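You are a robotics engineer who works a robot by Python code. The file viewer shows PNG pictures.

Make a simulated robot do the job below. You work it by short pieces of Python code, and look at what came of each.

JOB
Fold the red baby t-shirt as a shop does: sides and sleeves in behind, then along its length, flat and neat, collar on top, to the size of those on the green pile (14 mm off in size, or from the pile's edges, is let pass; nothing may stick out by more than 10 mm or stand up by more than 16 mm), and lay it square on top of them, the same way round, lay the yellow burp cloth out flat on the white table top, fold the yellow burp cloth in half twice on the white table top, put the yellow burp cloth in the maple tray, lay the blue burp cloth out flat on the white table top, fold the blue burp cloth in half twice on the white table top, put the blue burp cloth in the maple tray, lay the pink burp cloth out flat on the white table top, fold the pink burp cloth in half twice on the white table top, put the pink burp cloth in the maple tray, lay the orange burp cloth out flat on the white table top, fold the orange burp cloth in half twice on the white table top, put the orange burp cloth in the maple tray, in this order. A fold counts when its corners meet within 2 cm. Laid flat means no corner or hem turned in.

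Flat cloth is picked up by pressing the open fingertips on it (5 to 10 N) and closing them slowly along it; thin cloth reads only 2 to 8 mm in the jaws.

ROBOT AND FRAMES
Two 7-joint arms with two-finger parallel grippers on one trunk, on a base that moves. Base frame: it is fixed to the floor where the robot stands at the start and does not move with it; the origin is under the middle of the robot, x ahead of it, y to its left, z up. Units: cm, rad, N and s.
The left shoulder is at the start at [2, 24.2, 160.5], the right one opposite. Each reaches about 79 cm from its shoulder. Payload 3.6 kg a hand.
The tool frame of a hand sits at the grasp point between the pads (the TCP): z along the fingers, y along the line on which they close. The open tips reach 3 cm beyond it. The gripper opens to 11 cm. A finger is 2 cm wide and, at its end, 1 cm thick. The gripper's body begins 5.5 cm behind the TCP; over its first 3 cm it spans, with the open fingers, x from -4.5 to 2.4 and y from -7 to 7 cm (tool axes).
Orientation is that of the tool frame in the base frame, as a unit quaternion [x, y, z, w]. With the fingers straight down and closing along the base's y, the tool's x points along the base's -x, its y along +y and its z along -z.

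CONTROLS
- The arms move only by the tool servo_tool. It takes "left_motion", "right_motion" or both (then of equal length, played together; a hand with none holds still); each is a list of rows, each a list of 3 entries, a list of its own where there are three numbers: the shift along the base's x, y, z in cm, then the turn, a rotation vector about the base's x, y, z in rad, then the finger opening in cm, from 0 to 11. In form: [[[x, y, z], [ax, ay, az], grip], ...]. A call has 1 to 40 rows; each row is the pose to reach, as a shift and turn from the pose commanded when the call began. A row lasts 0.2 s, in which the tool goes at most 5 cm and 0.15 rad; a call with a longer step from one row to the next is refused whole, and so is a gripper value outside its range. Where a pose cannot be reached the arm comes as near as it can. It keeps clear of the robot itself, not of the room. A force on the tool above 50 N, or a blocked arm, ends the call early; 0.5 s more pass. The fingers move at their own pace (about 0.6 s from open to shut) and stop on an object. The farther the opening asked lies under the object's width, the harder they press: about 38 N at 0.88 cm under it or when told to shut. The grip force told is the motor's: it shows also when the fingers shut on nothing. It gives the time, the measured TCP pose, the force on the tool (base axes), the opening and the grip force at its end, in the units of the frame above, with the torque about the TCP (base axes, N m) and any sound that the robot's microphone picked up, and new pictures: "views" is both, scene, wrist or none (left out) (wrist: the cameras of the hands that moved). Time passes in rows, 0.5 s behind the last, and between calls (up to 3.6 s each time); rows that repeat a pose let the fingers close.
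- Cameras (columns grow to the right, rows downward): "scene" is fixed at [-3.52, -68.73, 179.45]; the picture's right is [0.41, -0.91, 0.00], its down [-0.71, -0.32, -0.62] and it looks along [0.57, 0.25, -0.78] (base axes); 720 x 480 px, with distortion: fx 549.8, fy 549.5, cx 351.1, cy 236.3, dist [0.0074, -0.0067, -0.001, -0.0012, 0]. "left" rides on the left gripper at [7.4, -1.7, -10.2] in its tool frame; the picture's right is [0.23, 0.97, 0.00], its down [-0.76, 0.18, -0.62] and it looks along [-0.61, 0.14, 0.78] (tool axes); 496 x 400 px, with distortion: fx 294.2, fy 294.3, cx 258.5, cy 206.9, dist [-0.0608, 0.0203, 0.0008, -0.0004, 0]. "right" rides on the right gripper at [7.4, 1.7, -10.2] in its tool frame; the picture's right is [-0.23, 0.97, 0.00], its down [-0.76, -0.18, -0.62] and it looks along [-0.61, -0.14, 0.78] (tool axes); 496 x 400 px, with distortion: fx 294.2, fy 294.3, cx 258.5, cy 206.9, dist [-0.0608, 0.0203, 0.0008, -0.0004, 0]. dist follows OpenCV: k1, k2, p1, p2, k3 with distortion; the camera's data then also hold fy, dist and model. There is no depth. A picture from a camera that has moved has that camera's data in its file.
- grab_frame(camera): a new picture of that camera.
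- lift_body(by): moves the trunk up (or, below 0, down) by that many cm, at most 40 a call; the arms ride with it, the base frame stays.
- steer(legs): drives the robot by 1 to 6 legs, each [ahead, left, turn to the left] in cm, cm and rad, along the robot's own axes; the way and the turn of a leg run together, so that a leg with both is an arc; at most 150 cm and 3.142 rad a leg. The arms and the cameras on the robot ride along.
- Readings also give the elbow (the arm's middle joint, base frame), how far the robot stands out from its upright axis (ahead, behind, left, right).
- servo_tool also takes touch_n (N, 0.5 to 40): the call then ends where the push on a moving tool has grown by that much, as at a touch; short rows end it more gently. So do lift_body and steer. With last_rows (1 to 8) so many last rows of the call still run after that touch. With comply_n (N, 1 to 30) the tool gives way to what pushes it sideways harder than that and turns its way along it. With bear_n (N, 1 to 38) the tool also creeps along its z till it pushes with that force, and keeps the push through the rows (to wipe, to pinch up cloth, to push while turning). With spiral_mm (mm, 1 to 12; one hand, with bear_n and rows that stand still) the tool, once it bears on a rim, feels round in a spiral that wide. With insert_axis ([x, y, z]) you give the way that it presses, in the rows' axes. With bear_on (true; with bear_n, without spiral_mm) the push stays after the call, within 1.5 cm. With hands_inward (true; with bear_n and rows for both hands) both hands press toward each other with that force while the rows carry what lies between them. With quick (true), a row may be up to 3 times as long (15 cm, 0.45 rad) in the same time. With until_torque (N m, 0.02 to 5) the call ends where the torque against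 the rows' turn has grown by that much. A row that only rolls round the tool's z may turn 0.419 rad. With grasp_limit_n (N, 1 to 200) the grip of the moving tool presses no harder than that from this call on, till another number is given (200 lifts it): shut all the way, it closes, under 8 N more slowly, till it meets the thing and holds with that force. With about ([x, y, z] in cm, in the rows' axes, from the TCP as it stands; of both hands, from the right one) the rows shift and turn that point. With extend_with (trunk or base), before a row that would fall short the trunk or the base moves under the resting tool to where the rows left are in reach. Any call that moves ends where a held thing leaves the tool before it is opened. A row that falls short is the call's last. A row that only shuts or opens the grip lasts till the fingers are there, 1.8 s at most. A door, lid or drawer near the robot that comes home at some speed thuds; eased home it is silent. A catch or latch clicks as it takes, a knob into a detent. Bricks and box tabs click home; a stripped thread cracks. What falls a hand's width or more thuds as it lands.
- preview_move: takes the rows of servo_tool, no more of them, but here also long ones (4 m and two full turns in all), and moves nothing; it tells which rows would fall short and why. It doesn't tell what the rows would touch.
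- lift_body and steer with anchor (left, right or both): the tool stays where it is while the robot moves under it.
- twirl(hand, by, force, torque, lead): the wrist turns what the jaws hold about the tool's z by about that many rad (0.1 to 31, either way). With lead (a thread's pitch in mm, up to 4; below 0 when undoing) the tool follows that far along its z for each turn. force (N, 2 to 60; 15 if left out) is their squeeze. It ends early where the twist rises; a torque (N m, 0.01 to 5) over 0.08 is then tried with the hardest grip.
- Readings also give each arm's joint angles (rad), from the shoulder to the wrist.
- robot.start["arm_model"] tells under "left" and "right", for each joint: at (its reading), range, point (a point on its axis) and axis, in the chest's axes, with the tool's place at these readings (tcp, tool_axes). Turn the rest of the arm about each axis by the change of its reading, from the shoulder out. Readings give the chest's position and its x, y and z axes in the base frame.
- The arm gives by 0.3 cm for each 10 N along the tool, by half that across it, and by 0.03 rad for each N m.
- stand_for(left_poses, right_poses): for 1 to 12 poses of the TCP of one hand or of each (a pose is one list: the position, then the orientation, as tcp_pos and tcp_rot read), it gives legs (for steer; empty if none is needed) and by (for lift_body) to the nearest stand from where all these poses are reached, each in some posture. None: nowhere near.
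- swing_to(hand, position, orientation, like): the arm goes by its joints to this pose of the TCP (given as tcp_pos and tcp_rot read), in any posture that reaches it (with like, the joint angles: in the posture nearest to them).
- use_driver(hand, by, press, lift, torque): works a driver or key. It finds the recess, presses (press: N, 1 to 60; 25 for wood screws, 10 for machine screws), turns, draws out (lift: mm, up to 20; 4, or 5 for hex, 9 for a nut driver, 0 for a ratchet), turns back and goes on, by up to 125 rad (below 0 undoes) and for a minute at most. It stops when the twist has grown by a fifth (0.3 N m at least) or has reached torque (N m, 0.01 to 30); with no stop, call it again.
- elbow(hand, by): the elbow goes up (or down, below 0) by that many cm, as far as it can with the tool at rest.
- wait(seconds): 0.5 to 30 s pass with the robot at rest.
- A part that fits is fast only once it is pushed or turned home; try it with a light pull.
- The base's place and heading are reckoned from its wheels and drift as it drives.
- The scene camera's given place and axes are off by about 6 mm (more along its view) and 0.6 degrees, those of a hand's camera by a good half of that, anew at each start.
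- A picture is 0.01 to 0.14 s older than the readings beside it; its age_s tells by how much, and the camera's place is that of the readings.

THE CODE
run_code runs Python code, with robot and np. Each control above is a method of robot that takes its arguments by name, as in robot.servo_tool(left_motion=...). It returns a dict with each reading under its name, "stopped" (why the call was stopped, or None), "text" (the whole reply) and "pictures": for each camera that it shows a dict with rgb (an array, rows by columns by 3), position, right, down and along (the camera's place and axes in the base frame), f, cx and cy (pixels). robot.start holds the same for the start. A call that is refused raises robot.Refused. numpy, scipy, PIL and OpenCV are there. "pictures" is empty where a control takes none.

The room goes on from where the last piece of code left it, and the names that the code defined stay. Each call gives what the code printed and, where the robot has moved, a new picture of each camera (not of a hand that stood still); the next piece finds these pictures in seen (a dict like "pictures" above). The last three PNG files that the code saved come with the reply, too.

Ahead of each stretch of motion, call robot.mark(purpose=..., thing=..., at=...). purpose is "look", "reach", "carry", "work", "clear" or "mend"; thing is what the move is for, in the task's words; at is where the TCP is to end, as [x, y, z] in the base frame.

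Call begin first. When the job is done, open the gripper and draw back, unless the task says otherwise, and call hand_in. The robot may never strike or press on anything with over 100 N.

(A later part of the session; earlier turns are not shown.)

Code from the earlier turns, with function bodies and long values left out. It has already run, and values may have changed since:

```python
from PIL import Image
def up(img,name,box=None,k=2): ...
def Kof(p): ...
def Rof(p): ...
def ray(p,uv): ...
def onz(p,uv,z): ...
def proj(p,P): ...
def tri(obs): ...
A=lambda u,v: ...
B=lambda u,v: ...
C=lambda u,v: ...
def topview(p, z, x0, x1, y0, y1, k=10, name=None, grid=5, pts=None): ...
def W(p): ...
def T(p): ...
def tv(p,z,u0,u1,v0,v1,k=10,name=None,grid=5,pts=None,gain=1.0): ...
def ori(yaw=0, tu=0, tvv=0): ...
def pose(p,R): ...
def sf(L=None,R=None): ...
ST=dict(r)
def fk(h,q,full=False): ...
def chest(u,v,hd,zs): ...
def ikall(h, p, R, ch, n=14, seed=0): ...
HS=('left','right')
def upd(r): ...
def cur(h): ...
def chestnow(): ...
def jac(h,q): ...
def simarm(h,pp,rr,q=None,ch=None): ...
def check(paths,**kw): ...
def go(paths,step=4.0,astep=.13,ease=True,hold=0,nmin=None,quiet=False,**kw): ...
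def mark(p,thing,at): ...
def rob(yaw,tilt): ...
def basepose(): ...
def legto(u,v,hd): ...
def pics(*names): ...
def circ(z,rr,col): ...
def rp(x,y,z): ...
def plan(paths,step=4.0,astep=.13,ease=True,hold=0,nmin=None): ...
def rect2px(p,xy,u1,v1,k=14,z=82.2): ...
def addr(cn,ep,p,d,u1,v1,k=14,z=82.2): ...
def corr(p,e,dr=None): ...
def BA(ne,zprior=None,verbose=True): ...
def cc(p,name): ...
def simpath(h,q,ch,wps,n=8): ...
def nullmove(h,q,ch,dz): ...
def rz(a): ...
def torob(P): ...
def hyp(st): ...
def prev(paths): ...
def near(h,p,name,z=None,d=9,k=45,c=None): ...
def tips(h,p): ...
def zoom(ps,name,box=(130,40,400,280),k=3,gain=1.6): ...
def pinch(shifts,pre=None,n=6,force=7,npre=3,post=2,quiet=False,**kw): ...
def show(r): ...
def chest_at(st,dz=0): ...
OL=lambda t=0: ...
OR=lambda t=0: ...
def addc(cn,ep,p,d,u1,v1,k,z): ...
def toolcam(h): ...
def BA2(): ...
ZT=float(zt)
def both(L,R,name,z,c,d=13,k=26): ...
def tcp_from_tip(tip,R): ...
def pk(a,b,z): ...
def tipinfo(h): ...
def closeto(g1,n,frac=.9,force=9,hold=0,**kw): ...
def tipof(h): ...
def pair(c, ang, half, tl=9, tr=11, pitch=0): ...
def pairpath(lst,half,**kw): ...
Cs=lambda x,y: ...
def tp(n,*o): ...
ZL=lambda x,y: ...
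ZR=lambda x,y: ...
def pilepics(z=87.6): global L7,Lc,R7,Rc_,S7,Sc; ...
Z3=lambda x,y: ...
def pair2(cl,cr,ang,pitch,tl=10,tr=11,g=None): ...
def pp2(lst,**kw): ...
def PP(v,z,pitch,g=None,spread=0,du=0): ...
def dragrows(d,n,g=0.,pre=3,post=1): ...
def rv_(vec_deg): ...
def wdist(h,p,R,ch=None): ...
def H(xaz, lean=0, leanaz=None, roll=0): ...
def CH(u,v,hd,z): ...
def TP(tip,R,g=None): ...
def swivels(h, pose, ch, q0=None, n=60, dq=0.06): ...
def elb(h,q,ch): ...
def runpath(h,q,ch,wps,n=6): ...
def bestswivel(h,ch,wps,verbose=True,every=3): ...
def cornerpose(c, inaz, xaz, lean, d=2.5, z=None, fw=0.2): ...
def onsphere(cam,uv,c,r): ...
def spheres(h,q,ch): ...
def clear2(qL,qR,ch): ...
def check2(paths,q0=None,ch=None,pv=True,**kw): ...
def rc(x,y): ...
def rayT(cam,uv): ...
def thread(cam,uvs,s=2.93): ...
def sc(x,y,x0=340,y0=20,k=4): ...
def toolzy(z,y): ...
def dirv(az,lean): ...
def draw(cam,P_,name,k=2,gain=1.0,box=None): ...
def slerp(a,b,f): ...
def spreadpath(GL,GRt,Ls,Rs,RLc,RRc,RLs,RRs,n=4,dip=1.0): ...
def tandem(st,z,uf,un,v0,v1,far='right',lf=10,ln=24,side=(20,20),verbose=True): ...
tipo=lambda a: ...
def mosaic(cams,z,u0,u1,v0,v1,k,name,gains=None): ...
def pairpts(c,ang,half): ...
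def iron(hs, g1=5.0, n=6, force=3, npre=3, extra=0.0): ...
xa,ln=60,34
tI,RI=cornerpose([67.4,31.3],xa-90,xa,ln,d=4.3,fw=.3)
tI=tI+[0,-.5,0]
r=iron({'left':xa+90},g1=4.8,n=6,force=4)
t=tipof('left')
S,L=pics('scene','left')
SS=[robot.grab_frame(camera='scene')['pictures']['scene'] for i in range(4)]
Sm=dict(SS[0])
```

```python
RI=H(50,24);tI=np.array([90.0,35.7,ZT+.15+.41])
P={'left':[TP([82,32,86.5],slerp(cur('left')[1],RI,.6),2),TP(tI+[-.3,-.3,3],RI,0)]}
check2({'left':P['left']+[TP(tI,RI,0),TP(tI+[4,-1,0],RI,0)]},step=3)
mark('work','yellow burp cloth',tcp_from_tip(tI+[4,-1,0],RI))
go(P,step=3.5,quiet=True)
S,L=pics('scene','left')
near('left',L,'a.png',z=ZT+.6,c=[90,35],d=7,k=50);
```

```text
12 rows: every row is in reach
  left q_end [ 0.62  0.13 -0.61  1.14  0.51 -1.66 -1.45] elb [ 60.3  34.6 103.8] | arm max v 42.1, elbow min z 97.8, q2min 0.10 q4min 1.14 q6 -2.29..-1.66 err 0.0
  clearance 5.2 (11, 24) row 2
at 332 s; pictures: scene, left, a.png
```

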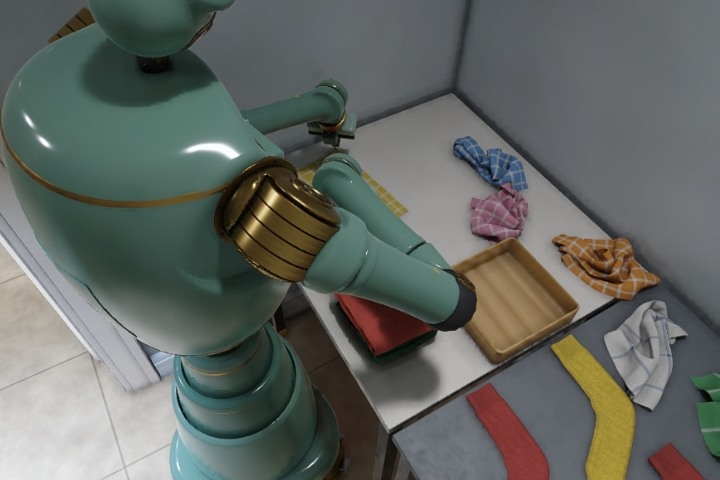

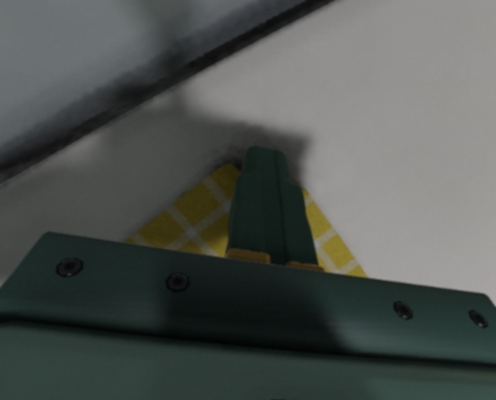

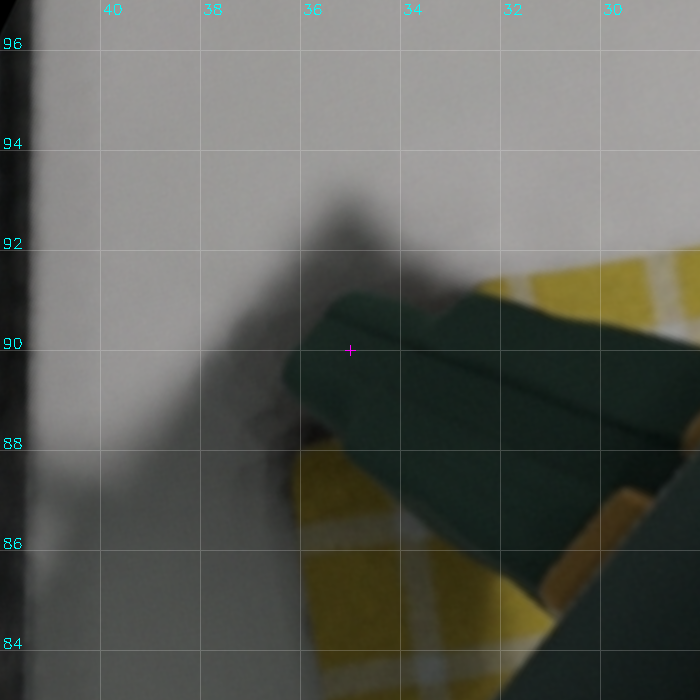

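```python
def sgo(paths,vmax=41.8,cmin=-1.0,verbose=False,**kw):
    pk={k:kw[k] for k in('step','astep','ease','hold','nmin') if k in kw}
    rows,ab=plan(paths,**pk);ch=chestnow();n=len(next(iter(rows.values())))
    txt=robot.preview_move(**{h+'_motion':v[:40] for h,v in rows.items()})['text'];bad=[] if 'every row is in reach' in txt else [txt]
    if n>40: bad.append('%d rows'%n)
    QQ={}
    for h in HS:
        q=np.array(ST[h+'_joint angles'],float)
        if h in rows:
            Q,El,err=simarm(h,*ab[h],q=q,ch=ch);QQ[h]=Q;sp=np.array([spheres(h,x,ch) for x in Q]);mv=(sp[...,1]+sp[...,3]).max(1)
            if mv.max()>vmax and mv.max()>mv[0]+.1: bad.append('%s max v %.1f'%(h,mv.max()))
            if Q[:,3].min()<.55: bad.append('%s q4 %.2f'%(h,Q[:,3].min()))
            if (sp[...,0]+sp[...,3]).max()>128.5: bad.append('%s back wall'%h)
        else: QQ[h]=np.array([q]*n)
    c=min(clear2(a,b,ch)[0] for a,b in zip(QQ['left'],QQ['right']))
    if c<cmin: bad.append('clearance %.1f'%c)
    if bad:
        check2(paths,pv=False,**pk);raise RuntimeError('not moved: '+'; '.join(bad))
    return go(paths,**kw)
P={'left':[TP([87.5,33.0,83.4],RI,0),TP([86.8,32.4,81.3],RI,0),TP([88.8,34.6,81.0],RI,0),TP([90.0,35.7,80.6],RI,0)]}
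sgo(P,step=1.3,quiet=True)
r=upd(robot.servo_tool(left_motion=dragrows([4,-1,0],6,pre=2,post=0),bear_n=3.5,views='none'));show(r)
t=tipof('left')
sgo({'left':[TP(t+[0,0,2],RI,0),TP(t+[-3,-3,7],RI,6)]},step=2.5,quiet=True)
S,L=pics('scene','left')
mosaic([cc(L,'left'),cc(S,'scene')],ZT+.15,60,100,0,42,20,'a.png')
```

```text
left q_end [ 0.48  0.2  -0.56  1.36  0.53 -1.76 -1.43] elb [ 56.2  36.  101.8] | arm max v 42.0, elbow min z 100.3, q2min 0.16 q4min 1.36 q6 -1.95..-1.76 err 0.0
  clearance 9.2 (11, 24) row 4
Traceback (most recent call last):
  File "code177", line 21, in <module>
    sgo(P,step=1.3,quiet=True)
    ~~~^^^^^^^^^^^^^^^^^^^^^^^
  File "code177", line 18, in sgo
    check2(paths,pv=False,**pk);raise RuntimeError('not moved: '+'; '.join(bad))
                                ^^^^^^^^^^^^^^^^^^^^^^^^^^^^^^^^^^^^^^^^^^^^^^^^
RuntimeError: not moved: left max v 42.0
at 332 s; pictures: scene
```

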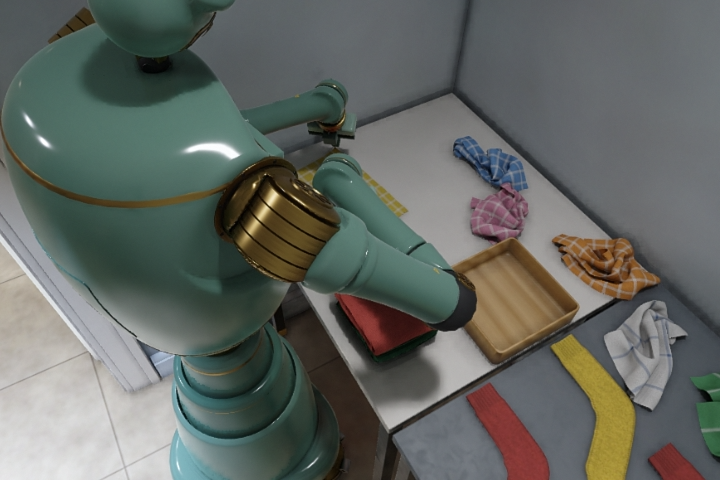

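```python
RI=H(57,28)
P={'left':[TP([87.5,33.0,83.4],RI,0),TP([86.8,32.4,81.35],RI,0),TP([88.8,34.6,81.05],RI,0),TP([90.0,35.7,80.65],RI,0)]}
sgo(P,step=1.3,quiet=True)
r=upd(robot.servo_tool(left_motion=dragrows([4,-1,0],6,pre=2,post=0),bear_n=3.5,views='none'));show(r)
t=tipof('left')
sgo({'left':[TP(t+[0,-.3,2],RI,0),TP(t+[-3,-4,7],RI,6)]},step=2.5,quiet=True)
S,L=pics('scene','left')
mosaic([cc(L,'left'),cc(S,'scene')],ZT+.15,60,100,0,42,20,'a.png')
```

```text
t=336.5 stopped: None
  left [93.19 33.45 83.15] z [ 0.26  0.39 -0.88] F [-0.48  0.14  0.8 ] op 0.0 27.8 elb [ 60.09  33.45 103.51] q [ 0.61  0.09 -0.61  1.12  0.41 -1.69 -1.3 ]
  right [76.78  2.96 91.4 ] z [ 0.3   0.05 -0.95] F [-0.58  0.44 -0.1 ] op 7.01 0.1 elb [ 73.49 -27.1  107.31] q [ 0.76  0.49 -1.41  2.14  1.18 -2.12 -2.04]
at 338 s; pictures: scene, left, a.png
```

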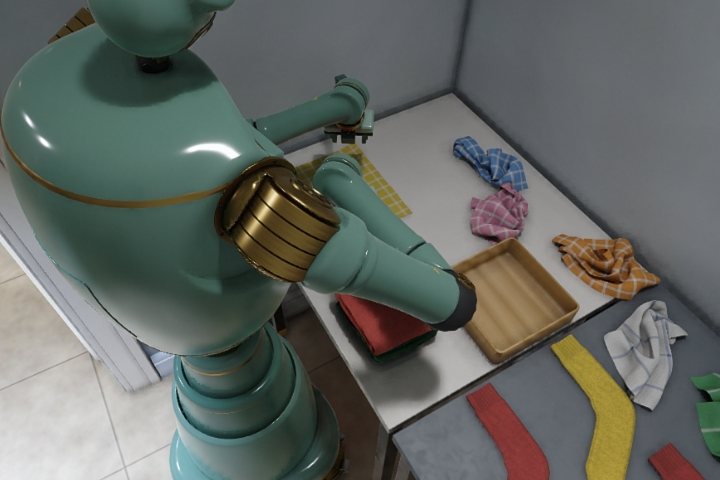

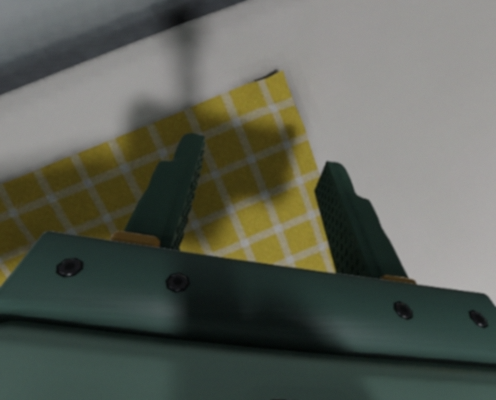

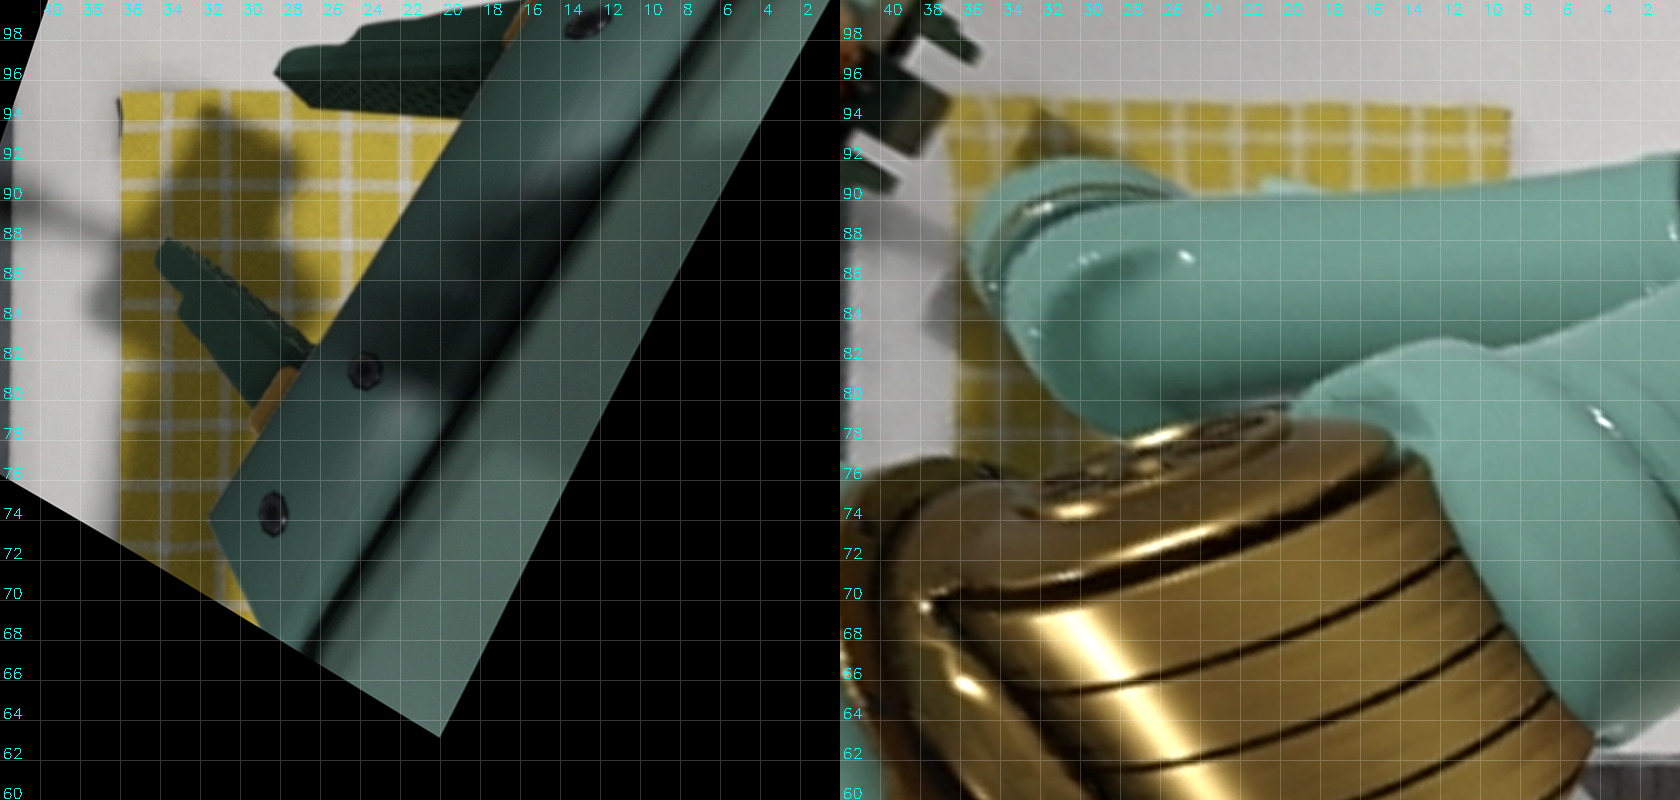

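```python
RLm=H(90,28);RRm=H(90,10)
tL=np.array([81.65,35.0,ZT+.15+.47]);tR=np.array([81.4,10.7,ZT+.15+.17])
P={'left':[TP([86,32,87],slerp(cur('left')[1],RLm,.6),4),TP(tL+[0,-.8,3.5],RLm,3.4)],'right':[TP([80,7,87],slerp(cur('right')[1],RRm,.6),4),TP(tR+[0,-.5,3.5],RRm,3.4)]}
mark('reach','yellow burp cloth',tcp_from_tip(tL,RLm))
check2(P,step=2.5,pv=False)
sgo(P,step=2.5)
S,L,R=pics('scene','left','right')
Image.fromarray(np.hstack([near('left',L,None,z=ZT+.15,c=tL,d=8,k=45),near('right',R,None,z=ZT+.15,c=tR,d=8,k=45)])).save('a.png')
```

```text
left q_end [ 0.29 -0.11 -0.28  1.56  0.29 -2.29 -0.78] elb [53.1 26.3 99.5] | arm max v 37.3, elbow min z 99.5, q2min -0.12 q4min 1.49 q6 -2.31..-2.15 err 0.0
  right q_end [ 0.82  0.33 -1.31  1.66  1.34 -1.68 -2.78] elb [ 75.  -21.8 107.3] | arm max v 18.3, elbow min z 107.3, q2min 0.33 q4min 1.66 q6 -2.08..-1.68 err 0.0
  clearance 2.1 (11, 24) row 5
t=340.2 stopped: None
  left [81.89 32.71 86.72] z [ 0.    0.47 -0.88] F [0.96 0.21 0.3 ] op 3.38 0.1 elb [53.38 26.28 99.48] q [ 0.3  -0.12 -0.27  1.55  0.27 -2.28 -0.78]
  right [81.62  9.75 86.59] z [ 0.    0.17 -0.98] F [ 0.22  0.04 -0.2 ] op 3.41 0.0 elb [ 74.76 -21.84 107.37] q [ 0.81  0.33 -1.3   1.65  1.33 -1.68 -2.79]
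at 340 s; pictures: scene, right, left, a.png
```

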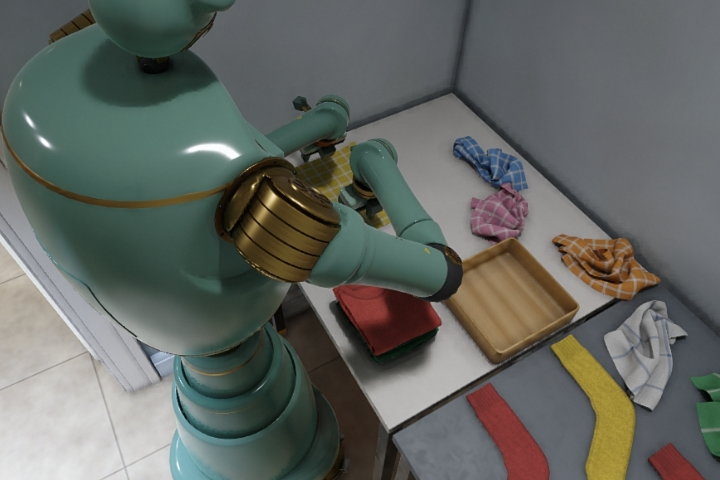

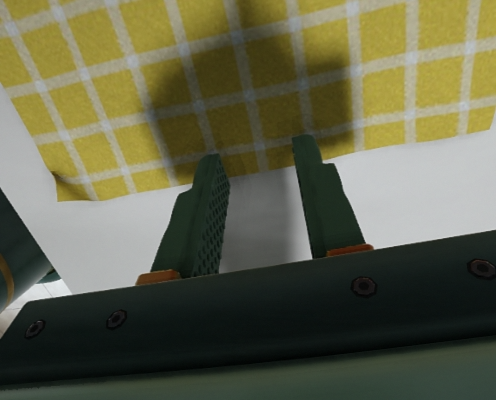

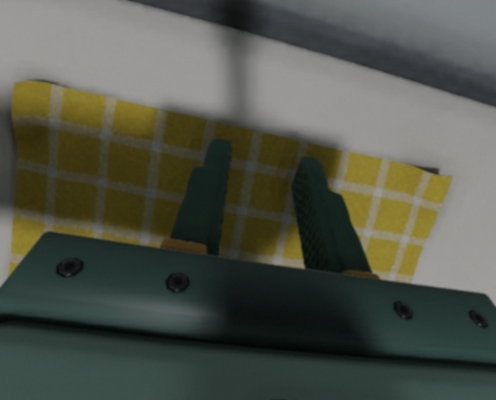

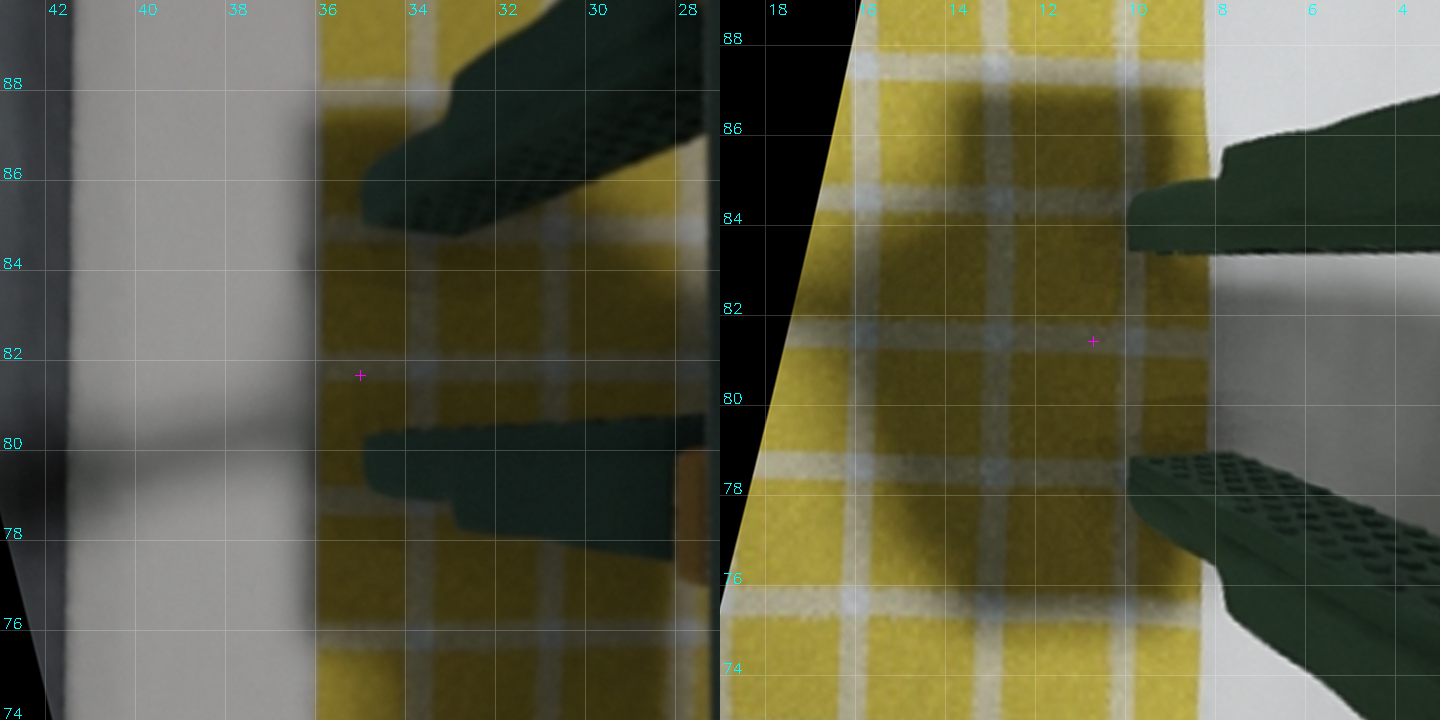

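```python
import inspect
L,R,S=pics('left','right','scene')
Image.fromarray(np.hstack([L['rgb'],R['rgb']])).save('a.png')
Image.fromarray(S['rgb']).save('b.png')
```

```text
at 340 s; pictures: a.png, b.png
```

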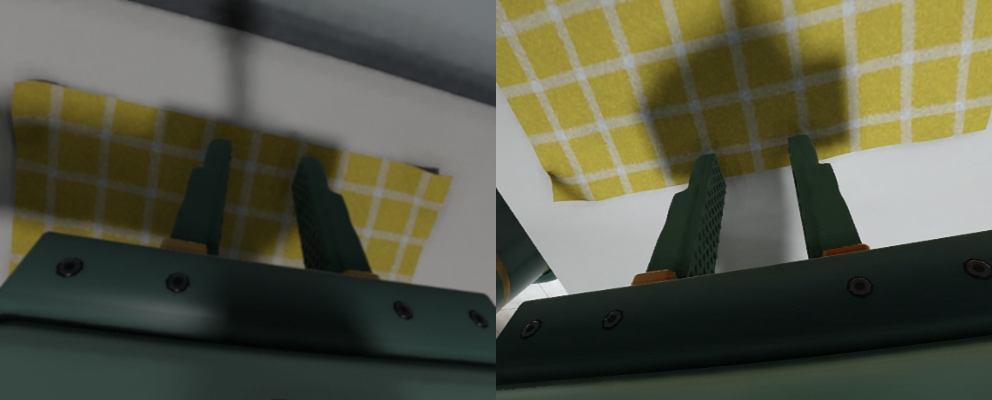

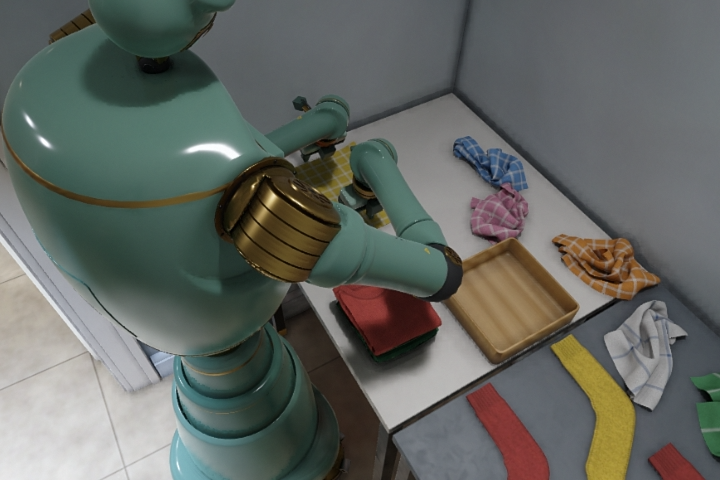

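```python
tL=np.array([81.75,35.0,ZT+.62]);tR=np.array([81.32,10.6,ZT+.32])
mark('reach','yellow burp cloth',tcp_from_tip(tR,RRm))
r=sgo({'left':[TP(tL,RLm,3.4)],'right':[TP(tR,RRm,3.4)]},step=1.5)
print(tipof('left'),tipof('right'))
r=pinch({'left':[0,0,0],'right':[0,0,0]},n=7,force=8,npre=4)
print(tipof('left'),tipof('right'))
L,R=pics('left','right')
Image.fromarray(np.hstack([L['rgb'],R['rgb']])).resize((1488,600)).save('a.png')
```

```text
t=341.7 stopped: None
  left [81.56 33.51 83.32] z [-0.    0.47 -0.88] F [0.32 0.24 3.5 ] op 3.37 0.0 elb [52.85 27.65 99.48] q [ 0.29 -0.06 -0.31  1.46  0.26 -2.15 -0.78]
  right [81.23  9.9  83.39] z [ 0.    0.17 -0.98] F [ 0.42 -0.56 -0.1 ] op 3.41 0.0 elb [ 74.   -21.29 106.25] q [ 0.77  0.3  -1.32  1.56  1.25 -1.59 -2.87]
[81.55 34.93 80.68] [81.25 10.42 80.44]
t=344.7 stopped: None
  left [81.49 33.56 83.23] z [ 0.    0.48 -0.88] F [-1.71 -1.89 11.4 ] op 0.23 37.9 elb [53.18 27.23 99.44] q [ 0.29 -0.06 -0.31  1.46  0.26 -2.15 -0.78]
  right [81.31  9.93 83.26] z [ 0.    0.17 -0.99] F [-0.78 -0.45  6.5 ] op 0.25 38.7 elb [ 74.07 -20.83 106.26] q [ 0.77  0.29 -1.32  1.55  1.25 -1.59 -2.87]
[81.49 34.99 80.59] [81.33 10.45 80.3 ]
at 345 s; pictures: scene, right, left, a.png
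```

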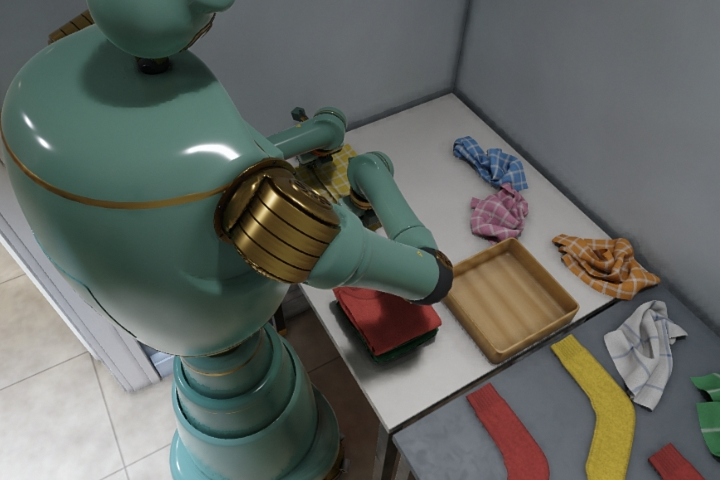

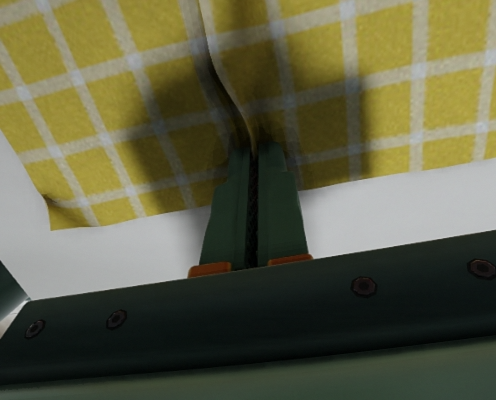

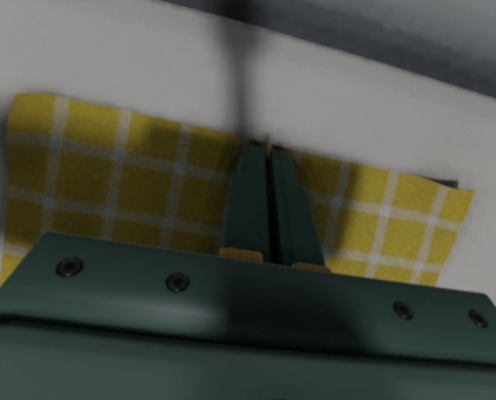

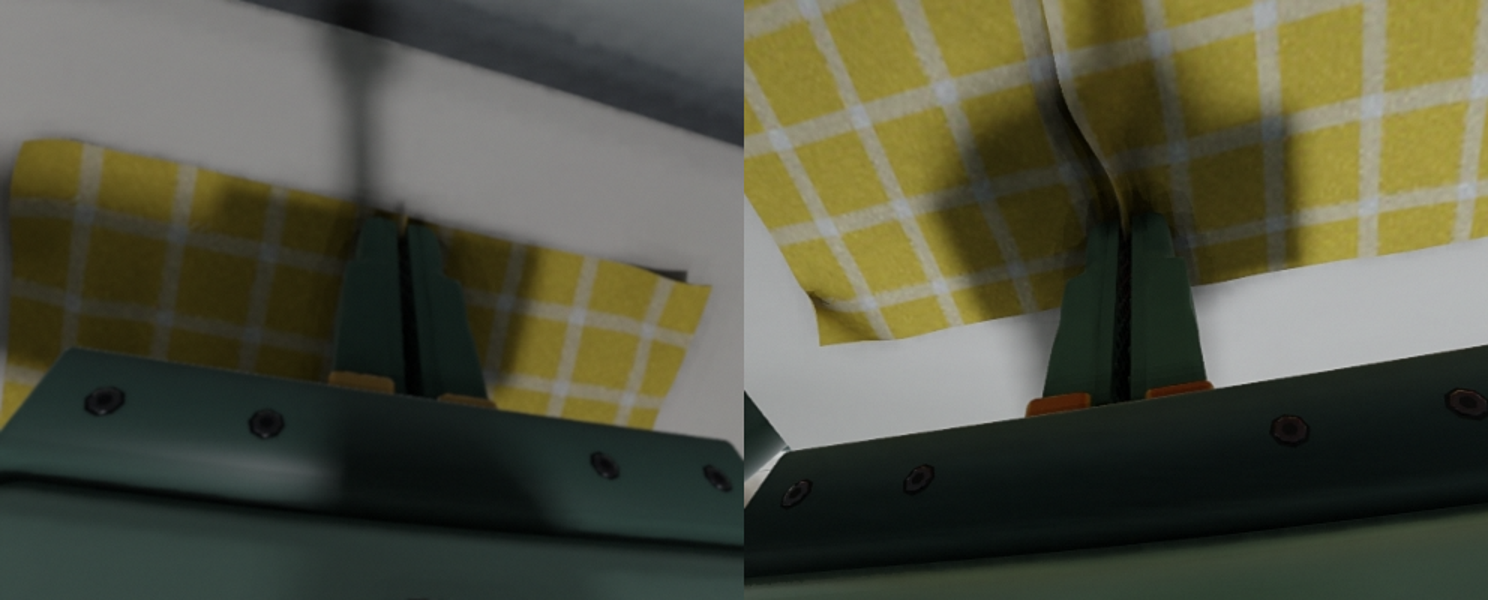

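```python
Lc,Rc_=cc(L,'left'),cc(R,'right')
a=tv(Lc,ZT+.3,64,100,26,40,24,None,grid=2,gain=1.6);b=tv(Rc_,ZT+.3,64,100,4,24,24,None,grid=2,gain=1.2)
Image.fromarray(np.hstack([a,b])).save('a.png')
pL,pR=tipof('left'),tipof('right');print(pL-pR)
def f1path(prof,RLs,RRs):
    wl=[];wr=[]
    for (u_,dv,z_),RL_,RR_ in zip(prof,RLs,RRs):
        wl.append(TP([u_+.1,pL[1]+dv-.15,z_+.29],RL_,0));wr.append(TP([u_-.1,pR[1]+dv,z_],RR_,0))
    return {'left':wl,'right':wr}
prof=[(81.7,0,83),(84,-1,89),(89,-4,94.5),(93,-7,96.5)]
P1=f1path(prof,[RLm]*4,[RRm]*4)
q=check2(P1)
```

```text
[ 0.17 24.54  0.29]
8 rows: every row is in reach
  left q_end [ 0.76 -0.39 -0.14  1.18  0.23 -2.48 -0.7 ] elb [ 65.2  20.5 108.9] | arm max v 38.0, elbow min z 99.5, q2min -0.39 q4min 1.18 q6 -2.52..-2.19 err 0.0
  right q_end [ 1.08  0.49 -1.13  1.62  1.77 -1.9  -2.91] elb [ 79.7 -25.9 115.1] | arm max v 18.5, elbow min z 106.6, q2min 0.31 q4min 1.58 q6 -1.90..-1.62 err 0.0
  clearance 2.4 (11, 24) row 1
at 345 s; pictures: scene, a.png
```

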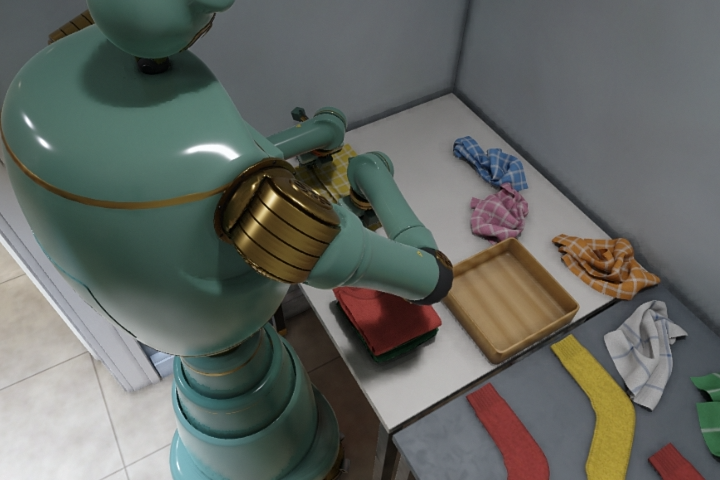

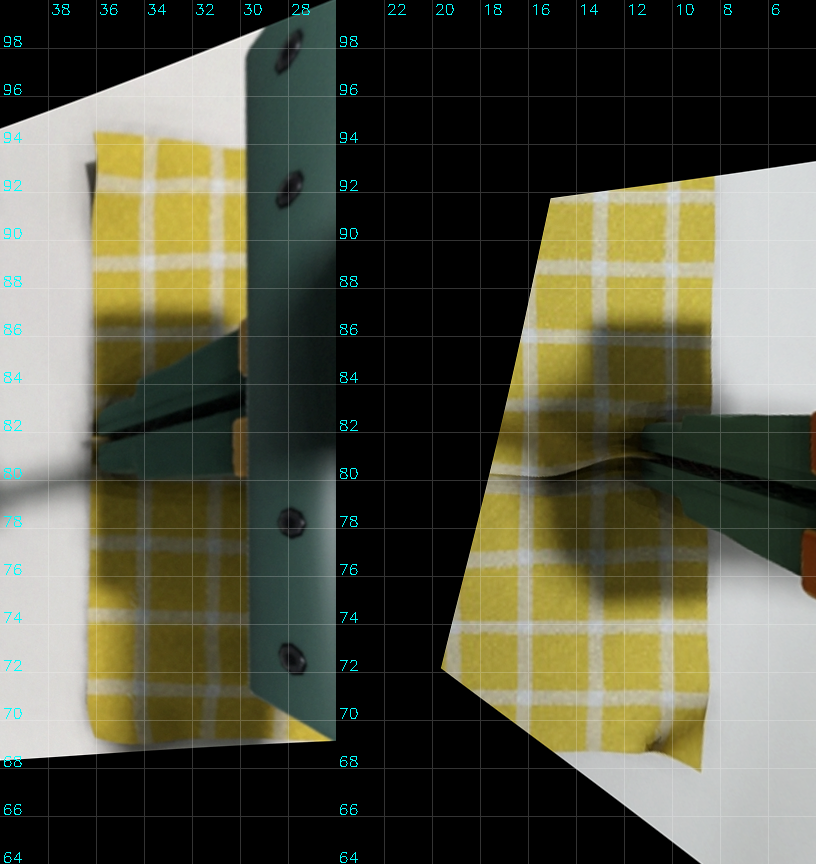

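```python
tl=lambda a,R_:rv_([0,-a,0])*R_
prof=[(81.7,0,83),(84,-1,89),(89,-3.5,94.5),(94,-5.5,96),(93,-6,93.8),(89,-6,91.3),(85.5,-6,88.3),(81.5,-6,85),(78.5,-6,82.5),(77,-6,81.3)]
ang=[0,0,3,8,12,16,20,24,26,28]
P1=f1path(prof,[tl(a,RLm) for a in ang],[tl(a,RRm) for a in ang])
q=check2(P1)
for k in (4,):
    q=check2({h:P1[h][:k] for h in P1})
```

```text
14 rows: every row is in reach
  left q_end [-0.02  0.14 -0.63  1.85 -0.02 -1.81 -0.45] elb [41.8 30.9 98. ] | arm max v 38.0, elbow min z 97.9, q2min -0.31 q4min 1.31 q6 -2.49..-1.81 err 0.0
  right q_end [ 0.55  0.5  -1.49  2.    0.54 -1.71 -2.51] elb [ 68.4 -28.1 103.8] | arm max v 18.5, elbow min z 103.8, q2min 0.31 q4min 1.58 q6 -1.87..-1.62 err 0.0
  clearance 2.4 (11, 24) row 13
8 rows: every row is in reach
  left q_end [ 0.7  -0.31 -0.23  1.29  0.24 -2.36 -0.72] elb [ 64.   22.6 106.9] | arm max v 38.0, elbow min z 99.5, q2min -0.31 q4min 1.29 q6 -2.49..-2.19 err 0.0
  right q_end [ 1.06  0.47 -1.15  1.66  1.57 -1.84 -2.9 ] elb [ 79.4 -25.2 114.2] | arm max v 18.5, elbow min z 106.6, q2min 0.31 q4min 1.58 q6 -1.87..-1.62 err 0.0
  clearance 2.4 (11, 24) row 1
at 345 s; pictures: scene
```

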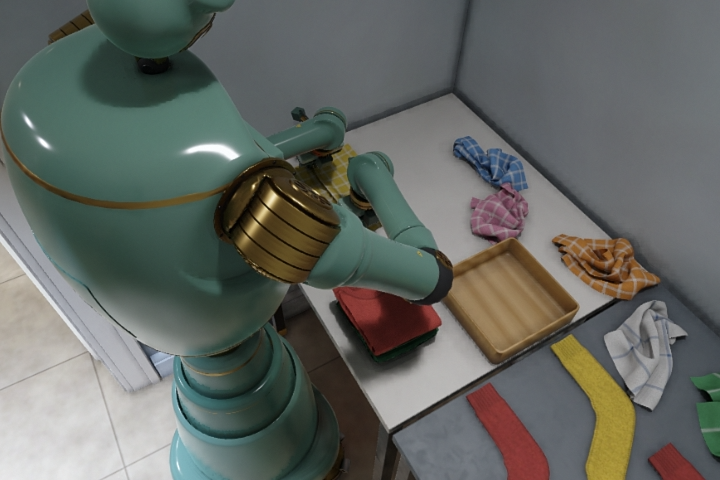

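```python
mark('work','yellow burp cloth',P1['right'][-1][0])
r=sgo({h:P1[h][:4] for h in P1},step=2.5)
L,R,S=pics('left','right','scene')
zoom([S],'b.png',box=(270,90,450,260),k=4,gain=1.2) if False else up(S['rgb'],'b.png',box=(270,90,450,260),k=4)
```

```text
t=347.4 stopped: None
  left [93.7  27.79 98.45] z [ 0.12  0.47 -0.88] F [-0.13 -1.34 -0.4 ] op 0.23 37.9 elb [ 64.33  25.05 106.59] q [ 0.71 -0.23 -0.34  1.29  0.44 -2.44 -0.58]
  right [93.66  4.27 98.66] z [ 0.14  0.17 -0.98] F [-0.08 -0.06 -0.4 ] op 0.25 37.7 elb [ 79.56 -25.25 114.21] q [ 1.07  0.48 -1.17  1.67  1.58 -1.83 -2.9 ]
at 348 s; pictures: scene, right, left, b.png
```

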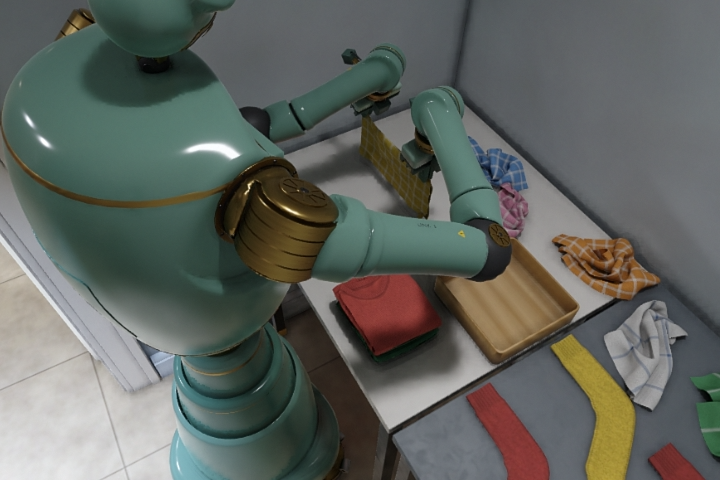

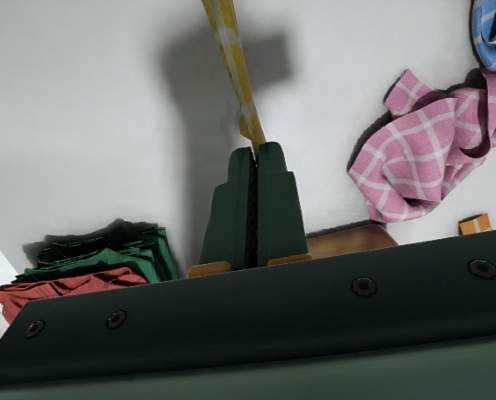

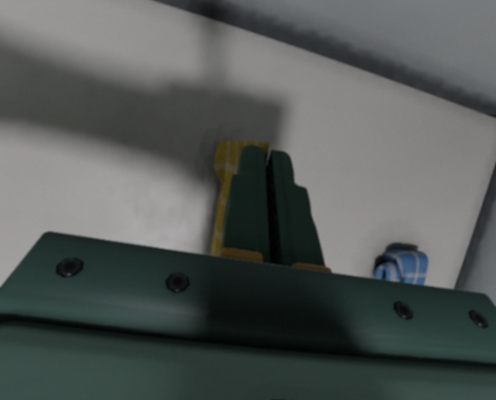

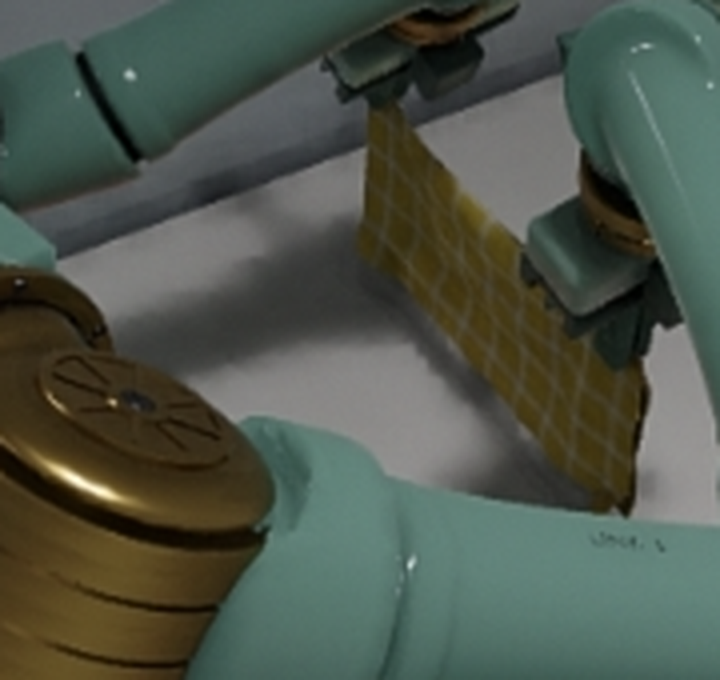

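```python
r=sgo({h:P1[h][4:] for h in P1},step=2.0)
print(tipof('left'),tipof('right'))
L,R,S=pics('left','right','scene')
mosaic([cc(L,'left'),cc(R,'right'),cc(S,'scene')],ZT+.4,70,98,-2,34,14,'a.png',gains=[1.5,1.2,1.3])
```

```text
t=351.9 stopped: None
  left [76.02 27.74 84.05] z [ 0.42  0.47 -0.78] F [ 0.24  0.18 -0.8 ] op 0.23 38.0 elb [43.49 34.18 98.53] q [ 0.06  0.24 -0.74  1.86  0.11 -1.91 -0.3 ]
  right [75.22  4.15 83.74] z [ 0.46  0.18 -0.87] F [-0.03  0.72  0.  ] op 0.25 38.2 elb [ 68.76 -27.87 103.89] q [ 0.56  0.49 -1.52  2.    0.54 -1.72 -2.48]
[77.27 29.15 81.71] [76.61  4.69 81.14]
at 352 s; pictures: scene, right, left, a.png
```

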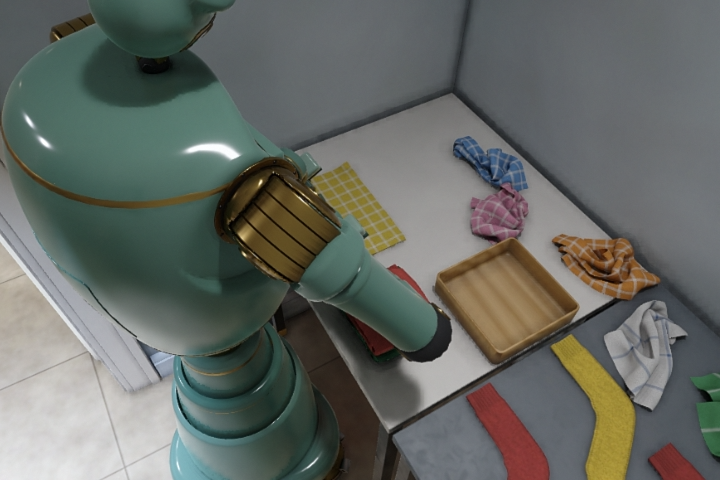

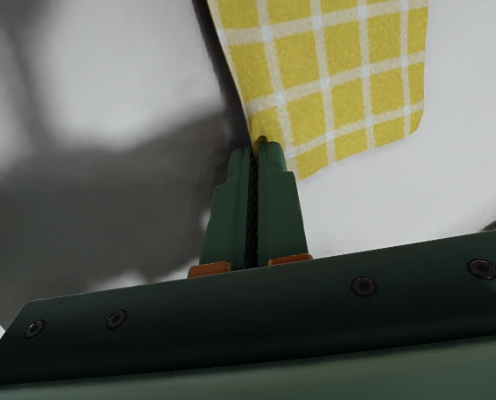

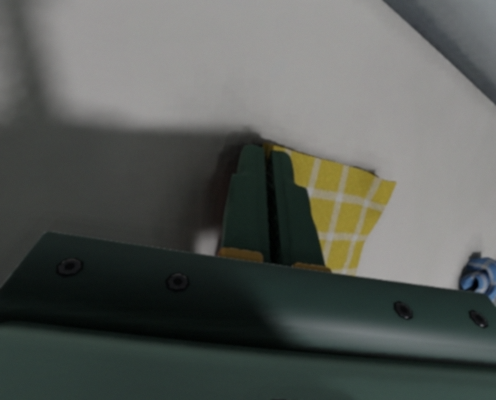

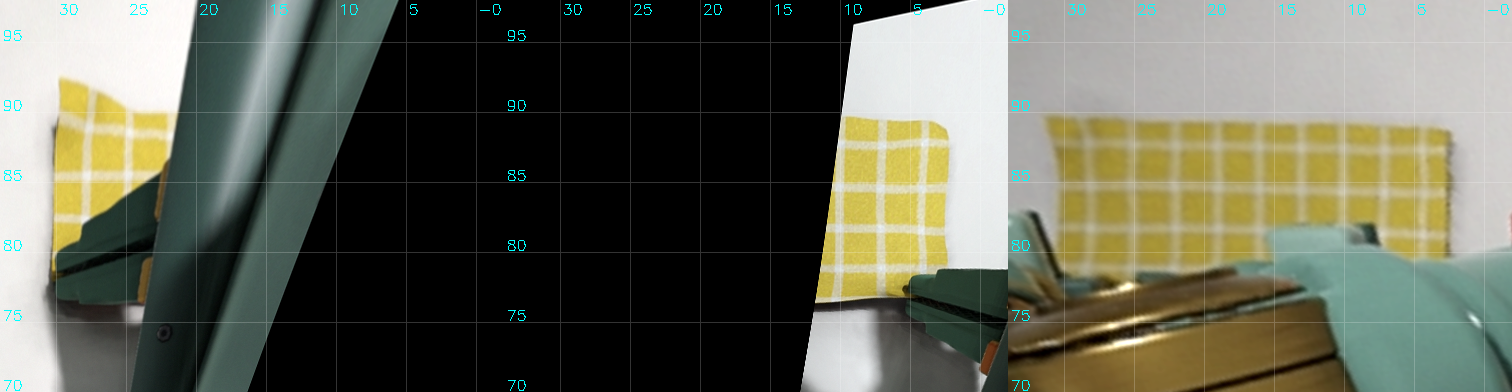

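```python
pl,Rl,_=cur('left');pr,Rr,_=cur('right');tl_,tr_=tipof('left'),tipof('right')
RN=H(180,24,0);RF=H(0,10)
hovL=TP([77.5,16.6,85.5],RN,3.6);hovR=TP([88.3,16.4,85.5],RF,3.6)
def rel(tip,R_,d=(-1,0,0)):
    d=np.array(d,float)
    return [TP(tip+d*.9+[0,0,.2],R_,2.0),TP(tip+d*1.6+[0,0,3.5],R_,2.4)]
wl=rel(tl_,Rl)+[TP([76,23,87],slerp(Rl,RN,.5),3.0),hovL]
wr=rel(tr_,Rr)+[TP([83,9,87],slerp(Rr,RF,.5),3.0),hovR]
q=check2({'left':wl,'right':wr},step=2.5)
ch=chestnow()
for sgn in (1,-1):
    prof=[(0,80.5),(-sgn*2,88),(-sgn*7,95),(-sgn*7,93.5),(-sgn*3,91),(sgn*1,87.5),(sgn*5,84),(sgn*8,81.5)]
    an=[0,0,5,8,12,16,20,22]
    wl2=[TP([77.5,16.5+dv,z_+.3],rv_([-sgn*a,0,0])*RN,0) for (dv,z_),a in zip(prof,an)]
    wr2=[TP([88.3,16.5+dv,z_],rv_([-sgn*a,0,0])*RF,0) for (dv,z_),a in zip(prof,an)]
    print('lay dir',sgn);check2({'left':wl+wl2,'right':wr+wr2},step=4)
```

```text
17 rows: every row is in reach
  left q_end [-0.2  -0.35 -0.35  2.03  0.12 -1.72  0.47] elb [ 40.1  16.2 100.3] | arm max v 40.3, elbow min z 97.7, q2min -0.35 q4min 1.87 q6 -2.08..-1.72 err 0.0
  right q_end [ 0.62 -0.19 -0.76  1.24  0.8  -2.05 -1.47] elb [ 68.4  -7.5 104.4] | arm max v 23.9, elbow min z 101.1, q2min -0.19 q4min 1.24 q6 -2.20..-1.72 err 0.0
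  clearance -0.7 (15, 13) row 11
lay dir 1
28 rows: right hand would fall short: row 26, 27, 28 (row 26: joint 2 at its end (1 is at the shoulder); short by 2.8 cm and 0.035 rad; the last pose is in reach with the trunk moved by -30.0 cm; with extend_with the robot looks for a place from which the rows are in reach)
  left q_end [-0.12 -0.08 -0.    1.95  0.89 -1.7   0.38] elb [40.5 25.6 97.9] | arm max v 40.3, elbow min z 97.7, q2min -0.40 q4min 1.87 q6 -2.08..-1.57 err 3.1
  right q_end [ 1.1  -0.4  -1.32  0.17  0.9  -1.63 -1.43] elb [ 73.2   0.6 115.5] | arm max v 29.2, elbow min z 101.1, q2min -0.40 q4min 0.03 q6 -2.78..-1.37 err 23.5
  clearance -0.7 (15, 13) row 10
lay dir -1
28 rows: every row is in reach
  left q_end [-0.07 -0.36 -0.74  1.53 -0.34 -1.75  0.96] elb [ 43.6  15.6 100.4] | arm max v 40.3, elbow min z 97.7, q2min -0.40 q4min 1.53 q6 -2.16..-1.57 err 1.0
  right q_end [ 0.36  0.18 -0.62  1.59  0.91 -1.58 -1.82] elb [ 64.3 -20.3 100. ] | arm max v 29.8, elbow min z 100.0, q2min -0.37 q4min 1.10 q6 -2.23..-1.58 err 0.0
  clearance -0.7 (15, 13) row 10
at 352 s; pictures: scene
```

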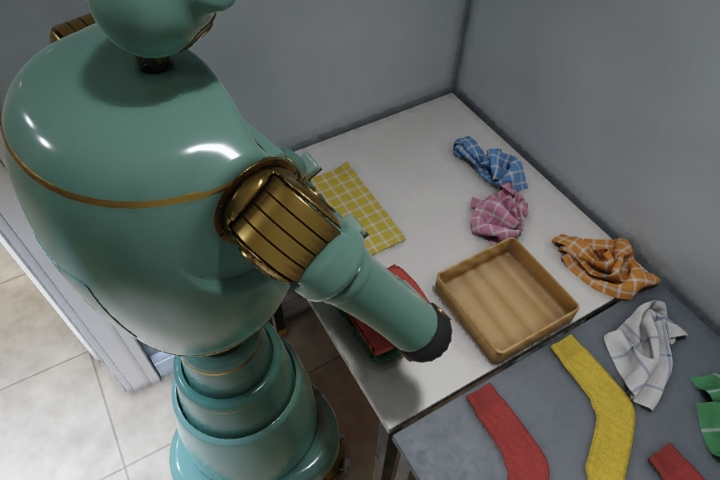

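```python
mark('clear','yellow burp cloth',wr[1][0])
r=sgo({'left':wl[:2],'right':wr[:2]},step=1.2,quiet=True)
L1,R1=pics('left','right')
mark('reach','yellow burp cloth',hovR[0])
r=sgo({'left':wl[2:],'right':wr[2:]},step=3,cmin=-2)
L,R,S=pics('left','right','scene')
mosaic([cc(L1,'left'),cc(R1,'right'),cc(S,'scene')],ZT+.4,70,98,-2,34,14,'a.png',gains=[1.5,1.2,1.3])
mosaic([cc(L,'left'),cc(R,'right')],ZT+.4,72,96,-1,33,22,'b.png',gains=[1.5,1.2])
```

```text
t=357.2 stopped: None
  left [76.25 16.42 88.28] z [ 0.4   0.   -0.91] F [-0.06  0.08 -0.4 ] op 3.5 0.1 elb [42.13 25.56 97.75] q [-0.05 -0.04 -0.57  2.02  0.36 -1.87  0.9 ]
  right [87.76 16.4  88.52] z [ 0.17 -0.   -0.99] F [ 0.25 -1.68 -0.8 ] op 3.53 0.0 elb [ 68.5   -7.47 104.55] q [ 0.62 -0.19 -0.76  1.23  0.8  -2.06 -1.46]
at 357 s; pictures: scene, right, left, a.png, b.png
```

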